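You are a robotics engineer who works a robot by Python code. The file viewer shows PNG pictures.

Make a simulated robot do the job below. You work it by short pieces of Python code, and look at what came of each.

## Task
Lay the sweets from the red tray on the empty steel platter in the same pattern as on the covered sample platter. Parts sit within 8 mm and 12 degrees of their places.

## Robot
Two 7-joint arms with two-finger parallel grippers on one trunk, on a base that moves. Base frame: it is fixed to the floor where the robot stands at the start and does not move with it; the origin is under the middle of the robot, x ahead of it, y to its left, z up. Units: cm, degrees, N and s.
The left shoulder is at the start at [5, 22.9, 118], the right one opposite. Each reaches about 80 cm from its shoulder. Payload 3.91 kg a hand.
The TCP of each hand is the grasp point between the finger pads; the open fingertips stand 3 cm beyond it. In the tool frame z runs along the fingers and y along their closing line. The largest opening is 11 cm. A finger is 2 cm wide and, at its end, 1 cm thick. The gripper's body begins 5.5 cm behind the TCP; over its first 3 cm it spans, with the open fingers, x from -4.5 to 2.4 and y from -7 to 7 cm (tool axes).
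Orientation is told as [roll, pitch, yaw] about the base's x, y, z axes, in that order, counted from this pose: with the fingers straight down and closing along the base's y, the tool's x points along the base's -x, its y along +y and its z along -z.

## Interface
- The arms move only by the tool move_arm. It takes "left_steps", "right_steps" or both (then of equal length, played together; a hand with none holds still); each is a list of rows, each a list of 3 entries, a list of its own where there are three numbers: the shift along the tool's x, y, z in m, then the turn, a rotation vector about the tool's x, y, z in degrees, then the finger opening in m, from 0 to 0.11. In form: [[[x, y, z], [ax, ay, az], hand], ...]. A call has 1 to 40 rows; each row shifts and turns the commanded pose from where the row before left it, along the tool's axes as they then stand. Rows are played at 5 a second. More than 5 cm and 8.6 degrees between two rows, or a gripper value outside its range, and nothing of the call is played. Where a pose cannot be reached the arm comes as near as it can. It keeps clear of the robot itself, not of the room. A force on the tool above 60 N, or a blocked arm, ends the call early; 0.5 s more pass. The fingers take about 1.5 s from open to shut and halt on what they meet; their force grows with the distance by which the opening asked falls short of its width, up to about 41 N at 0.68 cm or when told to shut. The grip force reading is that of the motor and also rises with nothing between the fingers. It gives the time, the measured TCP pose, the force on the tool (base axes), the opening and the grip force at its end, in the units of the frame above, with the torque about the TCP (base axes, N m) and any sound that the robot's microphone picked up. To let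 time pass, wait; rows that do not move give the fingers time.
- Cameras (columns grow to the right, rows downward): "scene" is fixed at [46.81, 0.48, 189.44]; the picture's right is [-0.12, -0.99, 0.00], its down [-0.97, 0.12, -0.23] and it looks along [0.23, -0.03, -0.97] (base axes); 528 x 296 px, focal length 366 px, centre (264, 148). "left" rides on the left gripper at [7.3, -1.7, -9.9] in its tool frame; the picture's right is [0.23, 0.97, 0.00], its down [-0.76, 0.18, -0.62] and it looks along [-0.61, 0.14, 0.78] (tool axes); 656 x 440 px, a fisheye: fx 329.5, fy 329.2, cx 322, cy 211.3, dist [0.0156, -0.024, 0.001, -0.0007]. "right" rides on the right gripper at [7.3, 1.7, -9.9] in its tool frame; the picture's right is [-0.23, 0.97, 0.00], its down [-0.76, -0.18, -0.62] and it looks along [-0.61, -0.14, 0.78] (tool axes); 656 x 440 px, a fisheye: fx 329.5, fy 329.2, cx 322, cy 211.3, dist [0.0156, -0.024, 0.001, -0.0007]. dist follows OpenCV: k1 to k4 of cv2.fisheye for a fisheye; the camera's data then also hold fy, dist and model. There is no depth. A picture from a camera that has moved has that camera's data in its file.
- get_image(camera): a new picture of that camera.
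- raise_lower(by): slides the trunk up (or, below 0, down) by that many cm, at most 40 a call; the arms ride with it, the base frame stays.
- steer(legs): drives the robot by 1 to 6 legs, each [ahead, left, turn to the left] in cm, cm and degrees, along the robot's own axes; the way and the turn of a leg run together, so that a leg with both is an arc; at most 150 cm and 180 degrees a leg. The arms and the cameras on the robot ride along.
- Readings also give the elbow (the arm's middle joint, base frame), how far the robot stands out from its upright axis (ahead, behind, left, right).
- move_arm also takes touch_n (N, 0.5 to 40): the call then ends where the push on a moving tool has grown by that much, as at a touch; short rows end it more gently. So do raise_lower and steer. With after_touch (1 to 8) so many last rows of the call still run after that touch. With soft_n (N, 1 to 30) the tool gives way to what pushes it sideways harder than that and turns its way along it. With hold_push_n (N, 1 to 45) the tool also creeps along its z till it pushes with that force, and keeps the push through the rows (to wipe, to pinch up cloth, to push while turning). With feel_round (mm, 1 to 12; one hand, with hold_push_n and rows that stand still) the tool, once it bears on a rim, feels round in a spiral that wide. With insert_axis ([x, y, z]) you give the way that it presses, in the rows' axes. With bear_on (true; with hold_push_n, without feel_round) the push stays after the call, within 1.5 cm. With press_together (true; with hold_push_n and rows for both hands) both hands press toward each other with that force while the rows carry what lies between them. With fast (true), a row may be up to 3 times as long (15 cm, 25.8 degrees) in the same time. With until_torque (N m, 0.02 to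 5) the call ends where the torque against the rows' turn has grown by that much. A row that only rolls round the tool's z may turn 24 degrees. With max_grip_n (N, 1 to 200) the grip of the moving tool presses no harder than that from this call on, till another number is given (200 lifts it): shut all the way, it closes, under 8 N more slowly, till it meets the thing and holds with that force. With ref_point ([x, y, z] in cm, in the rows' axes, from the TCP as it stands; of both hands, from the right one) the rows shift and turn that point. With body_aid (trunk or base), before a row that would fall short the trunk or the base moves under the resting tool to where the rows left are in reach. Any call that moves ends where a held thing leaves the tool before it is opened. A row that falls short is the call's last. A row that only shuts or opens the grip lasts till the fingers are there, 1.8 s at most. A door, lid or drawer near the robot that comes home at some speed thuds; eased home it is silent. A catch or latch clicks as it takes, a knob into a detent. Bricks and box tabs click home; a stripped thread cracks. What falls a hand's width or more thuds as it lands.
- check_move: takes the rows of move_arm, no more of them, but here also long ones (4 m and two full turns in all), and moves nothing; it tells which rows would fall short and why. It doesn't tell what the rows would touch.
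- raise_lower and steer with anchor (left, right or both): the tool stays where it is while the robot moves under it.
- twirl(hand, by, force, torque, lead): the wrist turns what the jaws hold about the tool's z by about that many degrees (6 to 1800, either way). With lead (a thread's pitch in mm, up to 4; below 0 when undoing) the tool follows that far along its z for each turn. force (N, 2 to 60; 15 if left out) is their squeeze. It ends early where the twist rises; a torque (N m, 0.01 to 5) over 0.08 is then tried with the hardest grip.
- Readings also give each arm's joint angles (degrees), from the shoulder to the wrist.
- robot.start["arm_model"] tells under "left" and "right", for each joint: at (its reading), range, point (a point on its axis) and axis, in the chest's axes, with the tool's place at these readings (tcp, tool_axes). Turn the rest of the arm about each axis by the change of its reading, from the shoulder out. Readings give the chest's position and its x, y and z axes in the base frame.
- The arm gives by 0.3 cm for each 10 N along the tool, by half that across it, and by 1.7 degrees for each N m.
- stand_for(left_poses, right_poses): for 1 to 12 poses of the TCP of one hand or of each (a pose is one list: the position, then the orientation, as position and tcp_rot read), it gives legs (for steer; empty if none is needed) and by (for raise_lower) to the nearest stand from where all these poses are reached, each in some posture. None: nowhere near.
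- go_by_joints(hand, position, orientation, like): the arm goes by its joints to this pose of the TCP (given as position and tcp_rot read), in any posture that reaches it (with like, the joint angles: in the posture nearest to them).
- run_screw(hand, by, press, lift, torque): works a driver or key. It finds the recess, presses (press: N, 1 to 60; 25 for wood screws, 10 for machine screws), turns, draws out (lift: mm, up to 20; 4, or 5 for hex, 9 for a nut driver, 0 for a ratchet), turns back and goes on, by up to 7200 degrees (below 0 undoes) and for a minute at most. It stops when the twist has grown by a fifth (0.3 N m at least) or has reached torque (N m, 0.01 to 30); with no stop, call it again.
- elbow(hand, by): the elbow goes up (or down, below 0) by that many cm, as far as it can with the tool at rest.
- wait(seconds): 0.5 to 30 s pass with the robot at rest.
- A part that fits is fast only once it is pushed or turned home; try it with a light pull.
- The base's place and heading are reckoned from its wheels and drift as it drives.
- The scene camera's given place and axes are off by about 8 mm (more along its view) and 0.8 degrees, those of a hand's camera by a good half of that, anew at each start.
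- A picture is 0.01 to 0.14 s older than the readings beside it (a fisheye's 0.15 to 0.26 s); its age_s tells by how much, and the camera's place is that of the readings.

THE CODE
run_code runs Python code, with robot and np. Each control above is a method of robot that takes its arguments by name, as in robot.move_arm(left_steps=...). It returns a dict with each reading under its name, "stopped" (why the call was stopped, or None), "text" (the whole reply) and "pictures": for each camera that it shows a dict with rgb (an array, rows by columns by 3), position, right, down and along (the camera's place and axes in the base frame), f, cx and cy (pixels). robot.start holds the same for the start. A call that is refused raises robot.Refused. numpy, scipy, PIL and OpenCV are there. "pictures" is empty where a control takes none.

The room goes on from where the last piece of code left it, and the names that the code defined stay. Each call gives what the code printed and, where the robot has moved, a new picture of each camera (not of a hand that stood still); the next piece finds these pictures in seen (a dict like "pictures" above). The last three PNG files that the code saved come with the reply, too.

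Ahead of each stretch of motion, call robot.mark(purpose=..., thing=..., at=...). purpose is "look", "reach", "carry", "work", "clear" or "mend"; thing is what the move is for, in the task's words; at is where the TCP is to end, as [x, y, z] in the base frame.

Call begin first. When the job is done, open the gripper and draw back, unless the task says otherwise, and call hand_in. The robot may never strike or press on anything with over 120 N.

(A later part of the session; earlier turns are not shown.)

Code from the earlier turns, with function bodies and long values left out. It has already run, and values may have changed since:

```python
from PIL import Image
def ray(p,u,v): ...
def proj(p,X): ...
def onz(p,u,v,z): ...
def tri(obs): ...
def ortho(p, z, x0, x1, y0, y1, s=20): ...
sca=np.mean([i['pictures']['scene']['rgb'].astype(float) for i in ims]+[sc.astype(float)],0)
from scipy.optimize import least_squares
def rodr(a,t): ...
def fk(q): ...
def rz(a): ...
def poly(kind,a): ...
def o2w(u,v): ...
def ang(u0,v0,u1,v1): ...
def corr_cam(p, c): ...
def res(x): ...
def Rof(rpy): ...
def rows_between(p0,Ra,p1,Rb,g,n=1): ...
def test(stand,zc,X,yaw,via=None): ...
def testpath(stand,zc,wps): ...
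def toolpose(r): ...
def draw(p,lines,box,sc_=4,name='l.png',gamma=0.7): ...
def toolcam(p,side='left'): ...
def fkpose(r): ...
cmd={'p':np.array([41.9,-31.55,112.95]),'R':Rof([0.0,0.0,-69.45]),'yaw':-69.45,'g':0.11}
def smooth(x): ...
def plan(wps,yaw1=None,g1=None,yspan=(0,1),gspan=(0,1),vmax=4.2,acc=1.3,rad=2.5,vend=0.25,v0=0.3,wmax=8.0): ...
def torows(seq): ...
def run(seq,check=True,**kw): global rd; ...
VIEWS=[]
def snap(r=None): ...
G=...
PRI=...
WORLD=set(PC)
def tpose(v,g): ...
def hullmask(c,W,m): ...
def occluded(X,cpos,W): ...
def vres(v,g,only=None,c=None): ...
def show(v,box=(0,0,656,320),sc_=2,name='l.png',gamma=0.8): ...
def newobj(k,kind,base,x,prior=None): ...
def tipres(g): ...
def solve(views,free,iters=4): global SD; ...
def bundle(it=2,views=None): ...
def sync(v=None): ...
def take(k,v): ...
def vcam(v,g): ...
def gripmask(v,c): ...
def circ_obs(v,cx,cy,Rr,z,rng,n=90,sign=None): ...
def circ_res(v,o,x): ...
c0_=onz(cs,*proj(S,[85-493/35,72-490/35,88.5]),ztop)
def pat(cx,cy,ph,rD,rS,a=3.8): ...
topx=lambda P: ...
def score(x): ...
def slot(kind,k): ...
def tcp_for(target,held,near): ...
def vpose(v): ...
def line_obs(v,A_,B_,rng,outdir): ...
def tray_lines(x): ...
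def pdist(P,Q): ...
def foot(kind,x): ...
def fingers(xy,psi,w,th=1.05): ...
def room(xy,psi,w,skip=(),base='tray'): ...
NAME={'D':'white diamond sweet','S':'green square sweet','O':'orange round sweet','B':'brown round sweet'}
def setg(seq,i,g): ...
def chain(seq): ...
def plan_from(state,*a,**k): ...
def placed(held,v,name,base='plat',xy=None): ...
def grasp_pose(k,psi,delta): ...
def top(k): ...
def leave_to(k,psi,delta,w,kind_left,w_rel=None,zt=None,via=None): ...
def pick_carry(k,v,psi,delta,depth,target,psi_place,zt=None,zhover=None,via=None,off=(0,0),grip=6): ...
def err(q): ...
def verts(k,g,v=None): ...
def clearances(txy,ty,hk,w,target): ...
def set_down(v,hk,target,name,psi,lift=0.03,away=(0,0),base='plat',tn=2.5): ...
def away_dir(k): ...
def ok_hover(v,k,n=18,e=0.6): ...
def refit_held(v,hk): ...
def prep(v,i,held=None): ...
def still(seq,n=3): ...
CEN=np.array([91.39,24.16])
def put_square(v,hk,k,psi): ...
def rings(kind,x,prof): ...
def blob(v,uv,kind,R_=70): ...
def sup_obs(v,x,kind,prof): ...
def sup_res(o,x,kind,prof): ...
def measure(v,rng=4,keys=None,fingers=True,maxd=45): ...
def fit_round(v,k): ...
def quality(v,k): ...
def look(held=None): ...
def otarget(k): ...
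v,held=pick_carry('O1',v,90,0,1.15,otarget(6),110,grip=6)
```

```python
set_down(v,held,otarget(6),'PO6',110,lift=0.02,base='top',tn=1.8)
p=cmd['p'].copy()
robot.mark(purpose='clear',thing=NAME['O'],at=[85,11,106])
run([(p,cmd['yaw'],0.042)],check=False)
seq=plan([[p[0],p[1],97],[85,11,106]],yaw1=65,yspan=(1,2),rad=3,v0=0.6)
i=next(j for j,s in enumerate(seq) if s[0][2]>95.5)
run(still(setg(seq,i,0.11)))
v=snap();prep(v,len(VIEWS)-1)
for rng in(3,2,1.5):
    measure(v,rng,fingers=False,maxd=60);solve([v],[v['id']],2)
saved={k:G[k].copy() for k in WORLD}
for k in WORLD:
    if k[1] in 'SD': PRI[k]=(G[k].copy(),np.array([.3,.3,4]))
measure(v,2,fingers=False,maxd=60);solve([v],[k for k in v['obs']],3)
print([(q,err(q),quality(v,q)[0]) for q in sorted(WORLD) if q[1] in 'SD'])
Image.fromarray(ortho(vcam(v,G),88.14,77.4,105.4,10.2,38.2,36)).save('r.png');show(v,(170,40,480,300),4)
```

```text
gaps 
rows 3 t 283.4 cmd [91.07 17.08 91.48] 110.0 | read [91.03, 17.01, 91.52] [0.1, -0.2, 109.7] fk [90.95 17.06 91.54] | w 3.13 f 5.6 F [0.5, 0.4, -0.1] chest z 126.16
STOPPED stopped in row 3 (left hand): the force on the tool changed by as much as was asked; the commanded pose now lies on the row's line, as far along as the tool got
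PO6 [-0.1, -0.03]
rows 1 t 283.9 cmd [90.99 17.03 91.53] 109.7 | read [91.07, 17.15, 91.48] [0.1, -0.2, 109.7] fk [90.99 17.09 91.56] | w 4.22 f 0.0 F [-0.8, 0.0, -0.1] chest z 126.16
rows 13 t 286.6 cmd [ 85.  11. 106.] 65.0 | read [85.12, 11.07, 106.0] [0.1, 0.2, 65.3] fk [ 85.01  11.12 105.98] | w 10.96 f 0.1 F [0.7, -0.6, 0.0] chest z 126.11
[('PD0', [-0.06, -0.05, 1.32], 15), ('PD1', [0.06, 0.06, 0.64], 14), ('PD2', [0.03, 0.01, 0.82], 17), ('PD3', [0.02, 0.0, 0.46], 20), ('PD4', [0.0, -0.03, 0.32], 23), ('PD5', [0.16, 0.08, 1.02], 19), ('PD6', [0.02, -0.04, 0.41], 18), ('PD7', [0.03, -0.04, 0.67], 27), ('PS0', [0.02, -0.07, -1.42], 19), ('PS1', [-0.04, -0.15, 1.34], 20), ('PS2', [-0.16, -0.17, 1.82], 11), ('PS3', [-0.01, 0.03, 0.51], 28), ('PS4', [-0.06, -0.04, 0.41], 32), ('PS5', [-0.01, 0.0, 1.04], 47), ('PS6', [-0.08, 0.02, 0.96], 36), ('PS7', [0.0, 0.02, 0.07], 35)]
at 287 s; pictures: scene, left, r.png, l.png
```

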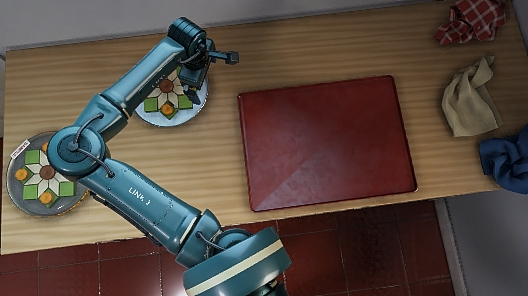

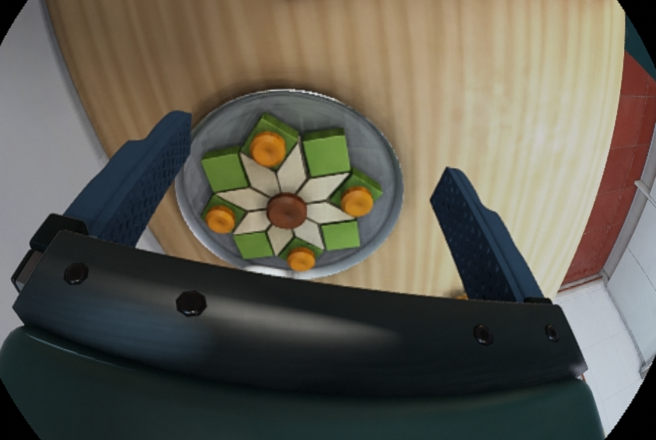

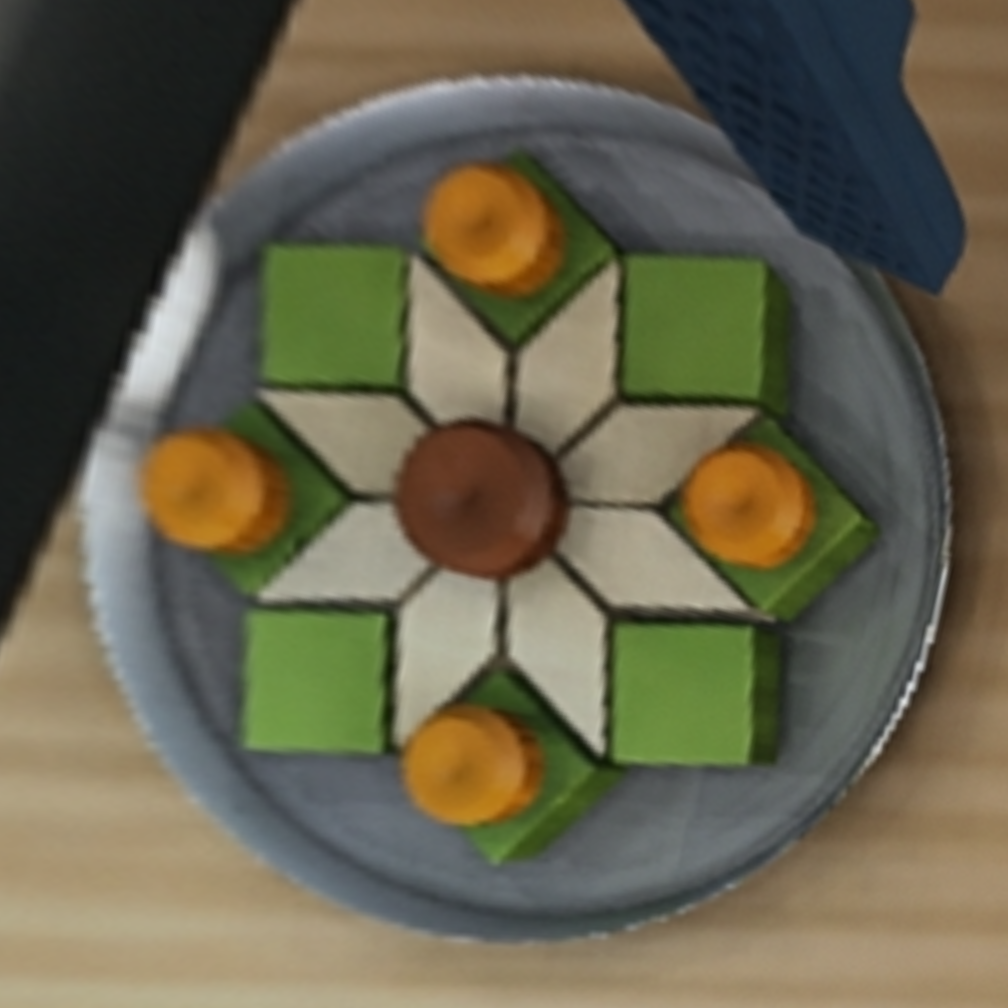

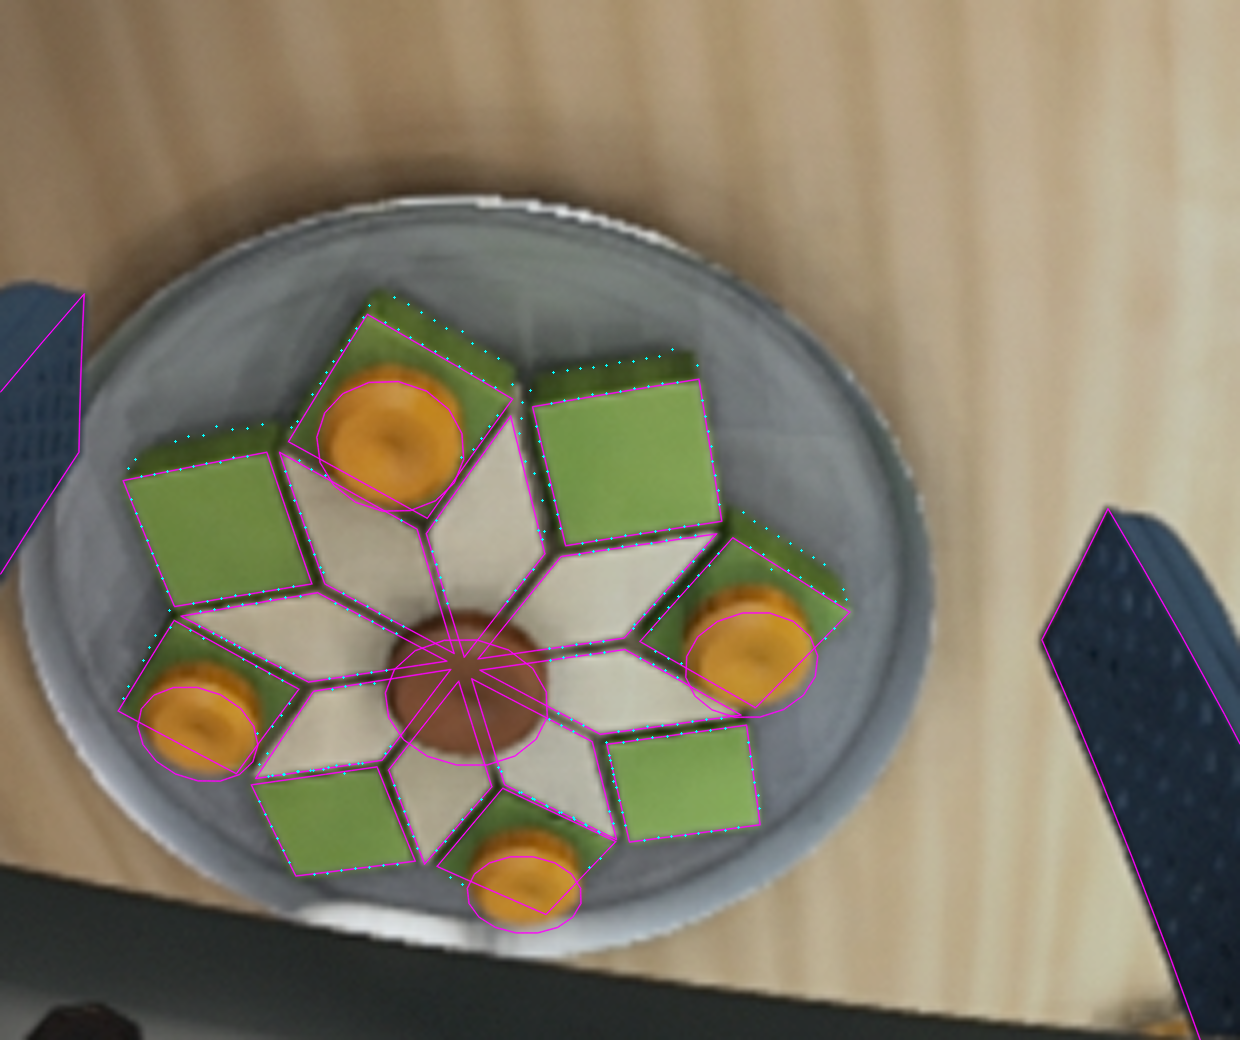

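```python
o=circ_obs(v,91.4,24.25,12.35,87.45,4,180);s=least_squares(lambda x:circ_res(v,o,[x[0],x[1],x[2],87.45]),[91.4,24.2,12.35],loss='soft_l1',f_scale=.4);print('rim',s.x.round(2),'pattern middle',np.mean([G[k][:2] for k in WORLD if k[1] in 'SD'],0).round(2))
print([(q,err(q)) for q in sorted(WORLD) if q[1] in 'OB'])
sync(v);robot.mark(purpose='clear',thing='steel platter',at=[64,-14,107])
run(plan([[64,-14,107]],yaw1=50,v0=0.6))
ims=[robot.get_image(camera='scene')['pictures']['scene'] for i in range(4)]
E=dict(ims[0]);E['rgb']=np.mean([i['rgb'].astype(float) for i in ims],0).astype(np.uint8);ce=corr_cam(E,G['vS'])
a=ortho(ce,88.14,c0_[0]-14,c0_[0]+14,c0_[1]-14,c0_[1]+14,26);b=ortho(ce,88.14,77.2,105.2,10,38,26)
Image.fromarray(np.hstack([a,b])).save('r.png')
d=np.abs(E['rgb'].astype(float)/E['rgb'][20:60,250:400].mean()-sca/sca[20:60,250:400].mean()).mean(2)
Image.fromarray((d*300).clip(0,255).astype(np.uint8)).resize((1056,592)).save('l.png')
```

```text
rim [91.46 24.3  12.4 ] pattern middle [91.39 24.14]
[('PB0', [-0.15, 0.1]), ('PO0', [-0.08, -0.06]), ('PO2', [-0.14, 0.03]), ('PO4', [-0.08, 0.11]), ('PO6', [-0.1, -0.03])]
rows 12 t 289.4 cmd [ 64. -14. 107.] 50.0 | read [63.98, -14.11, 107.09] [-0.1, -0.1, 49.8] fk [ 63.9  -14.07 106.98] | w 10.96 f 0.2 F [-0.6, 0.8, 0.5] chest z 126.34
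at 289 s; pictures: scene, left, r.png, l.png
```

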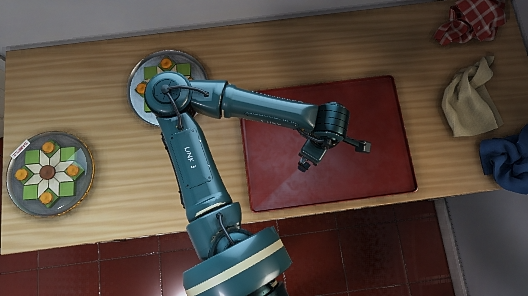

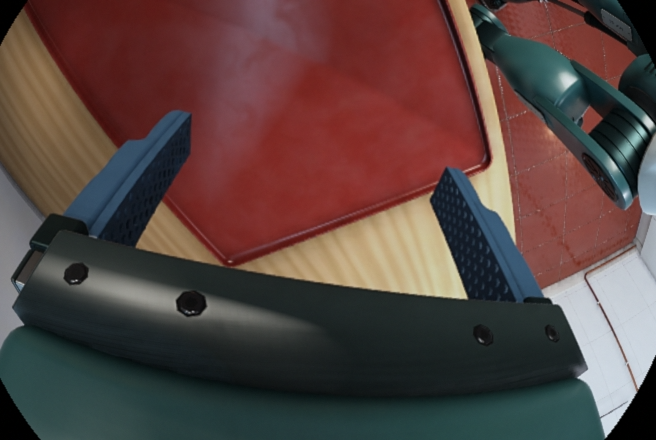

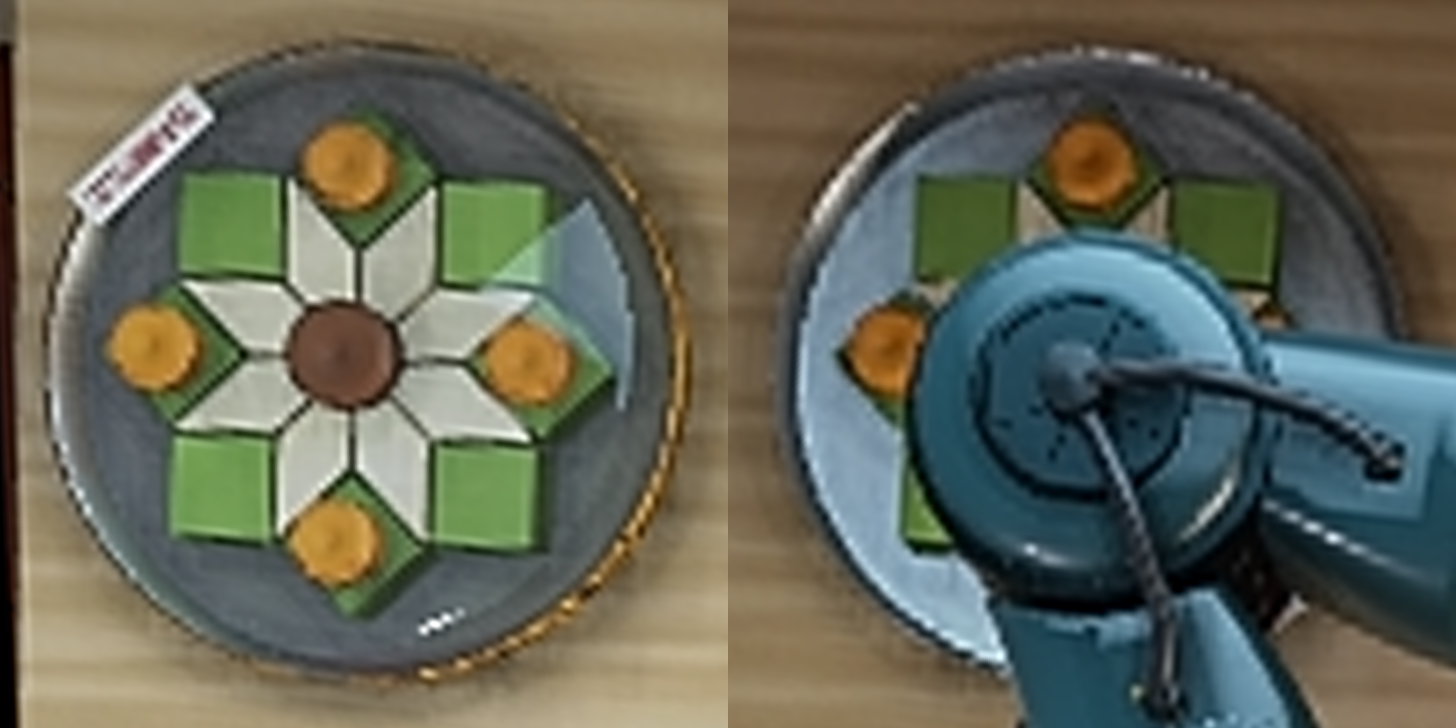

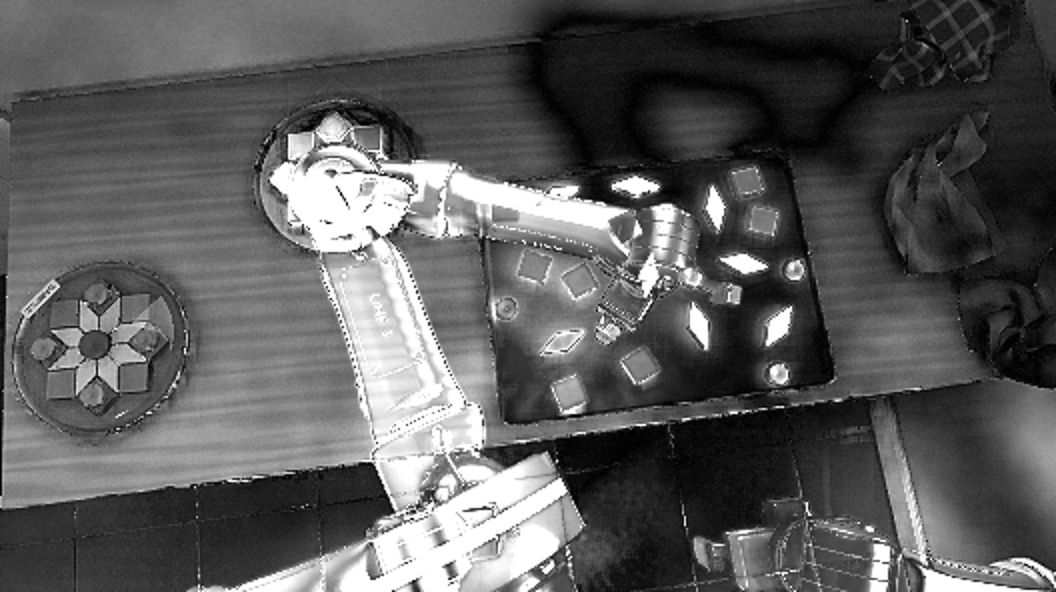

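Request:
hand_in()

```text
Handed in.
```

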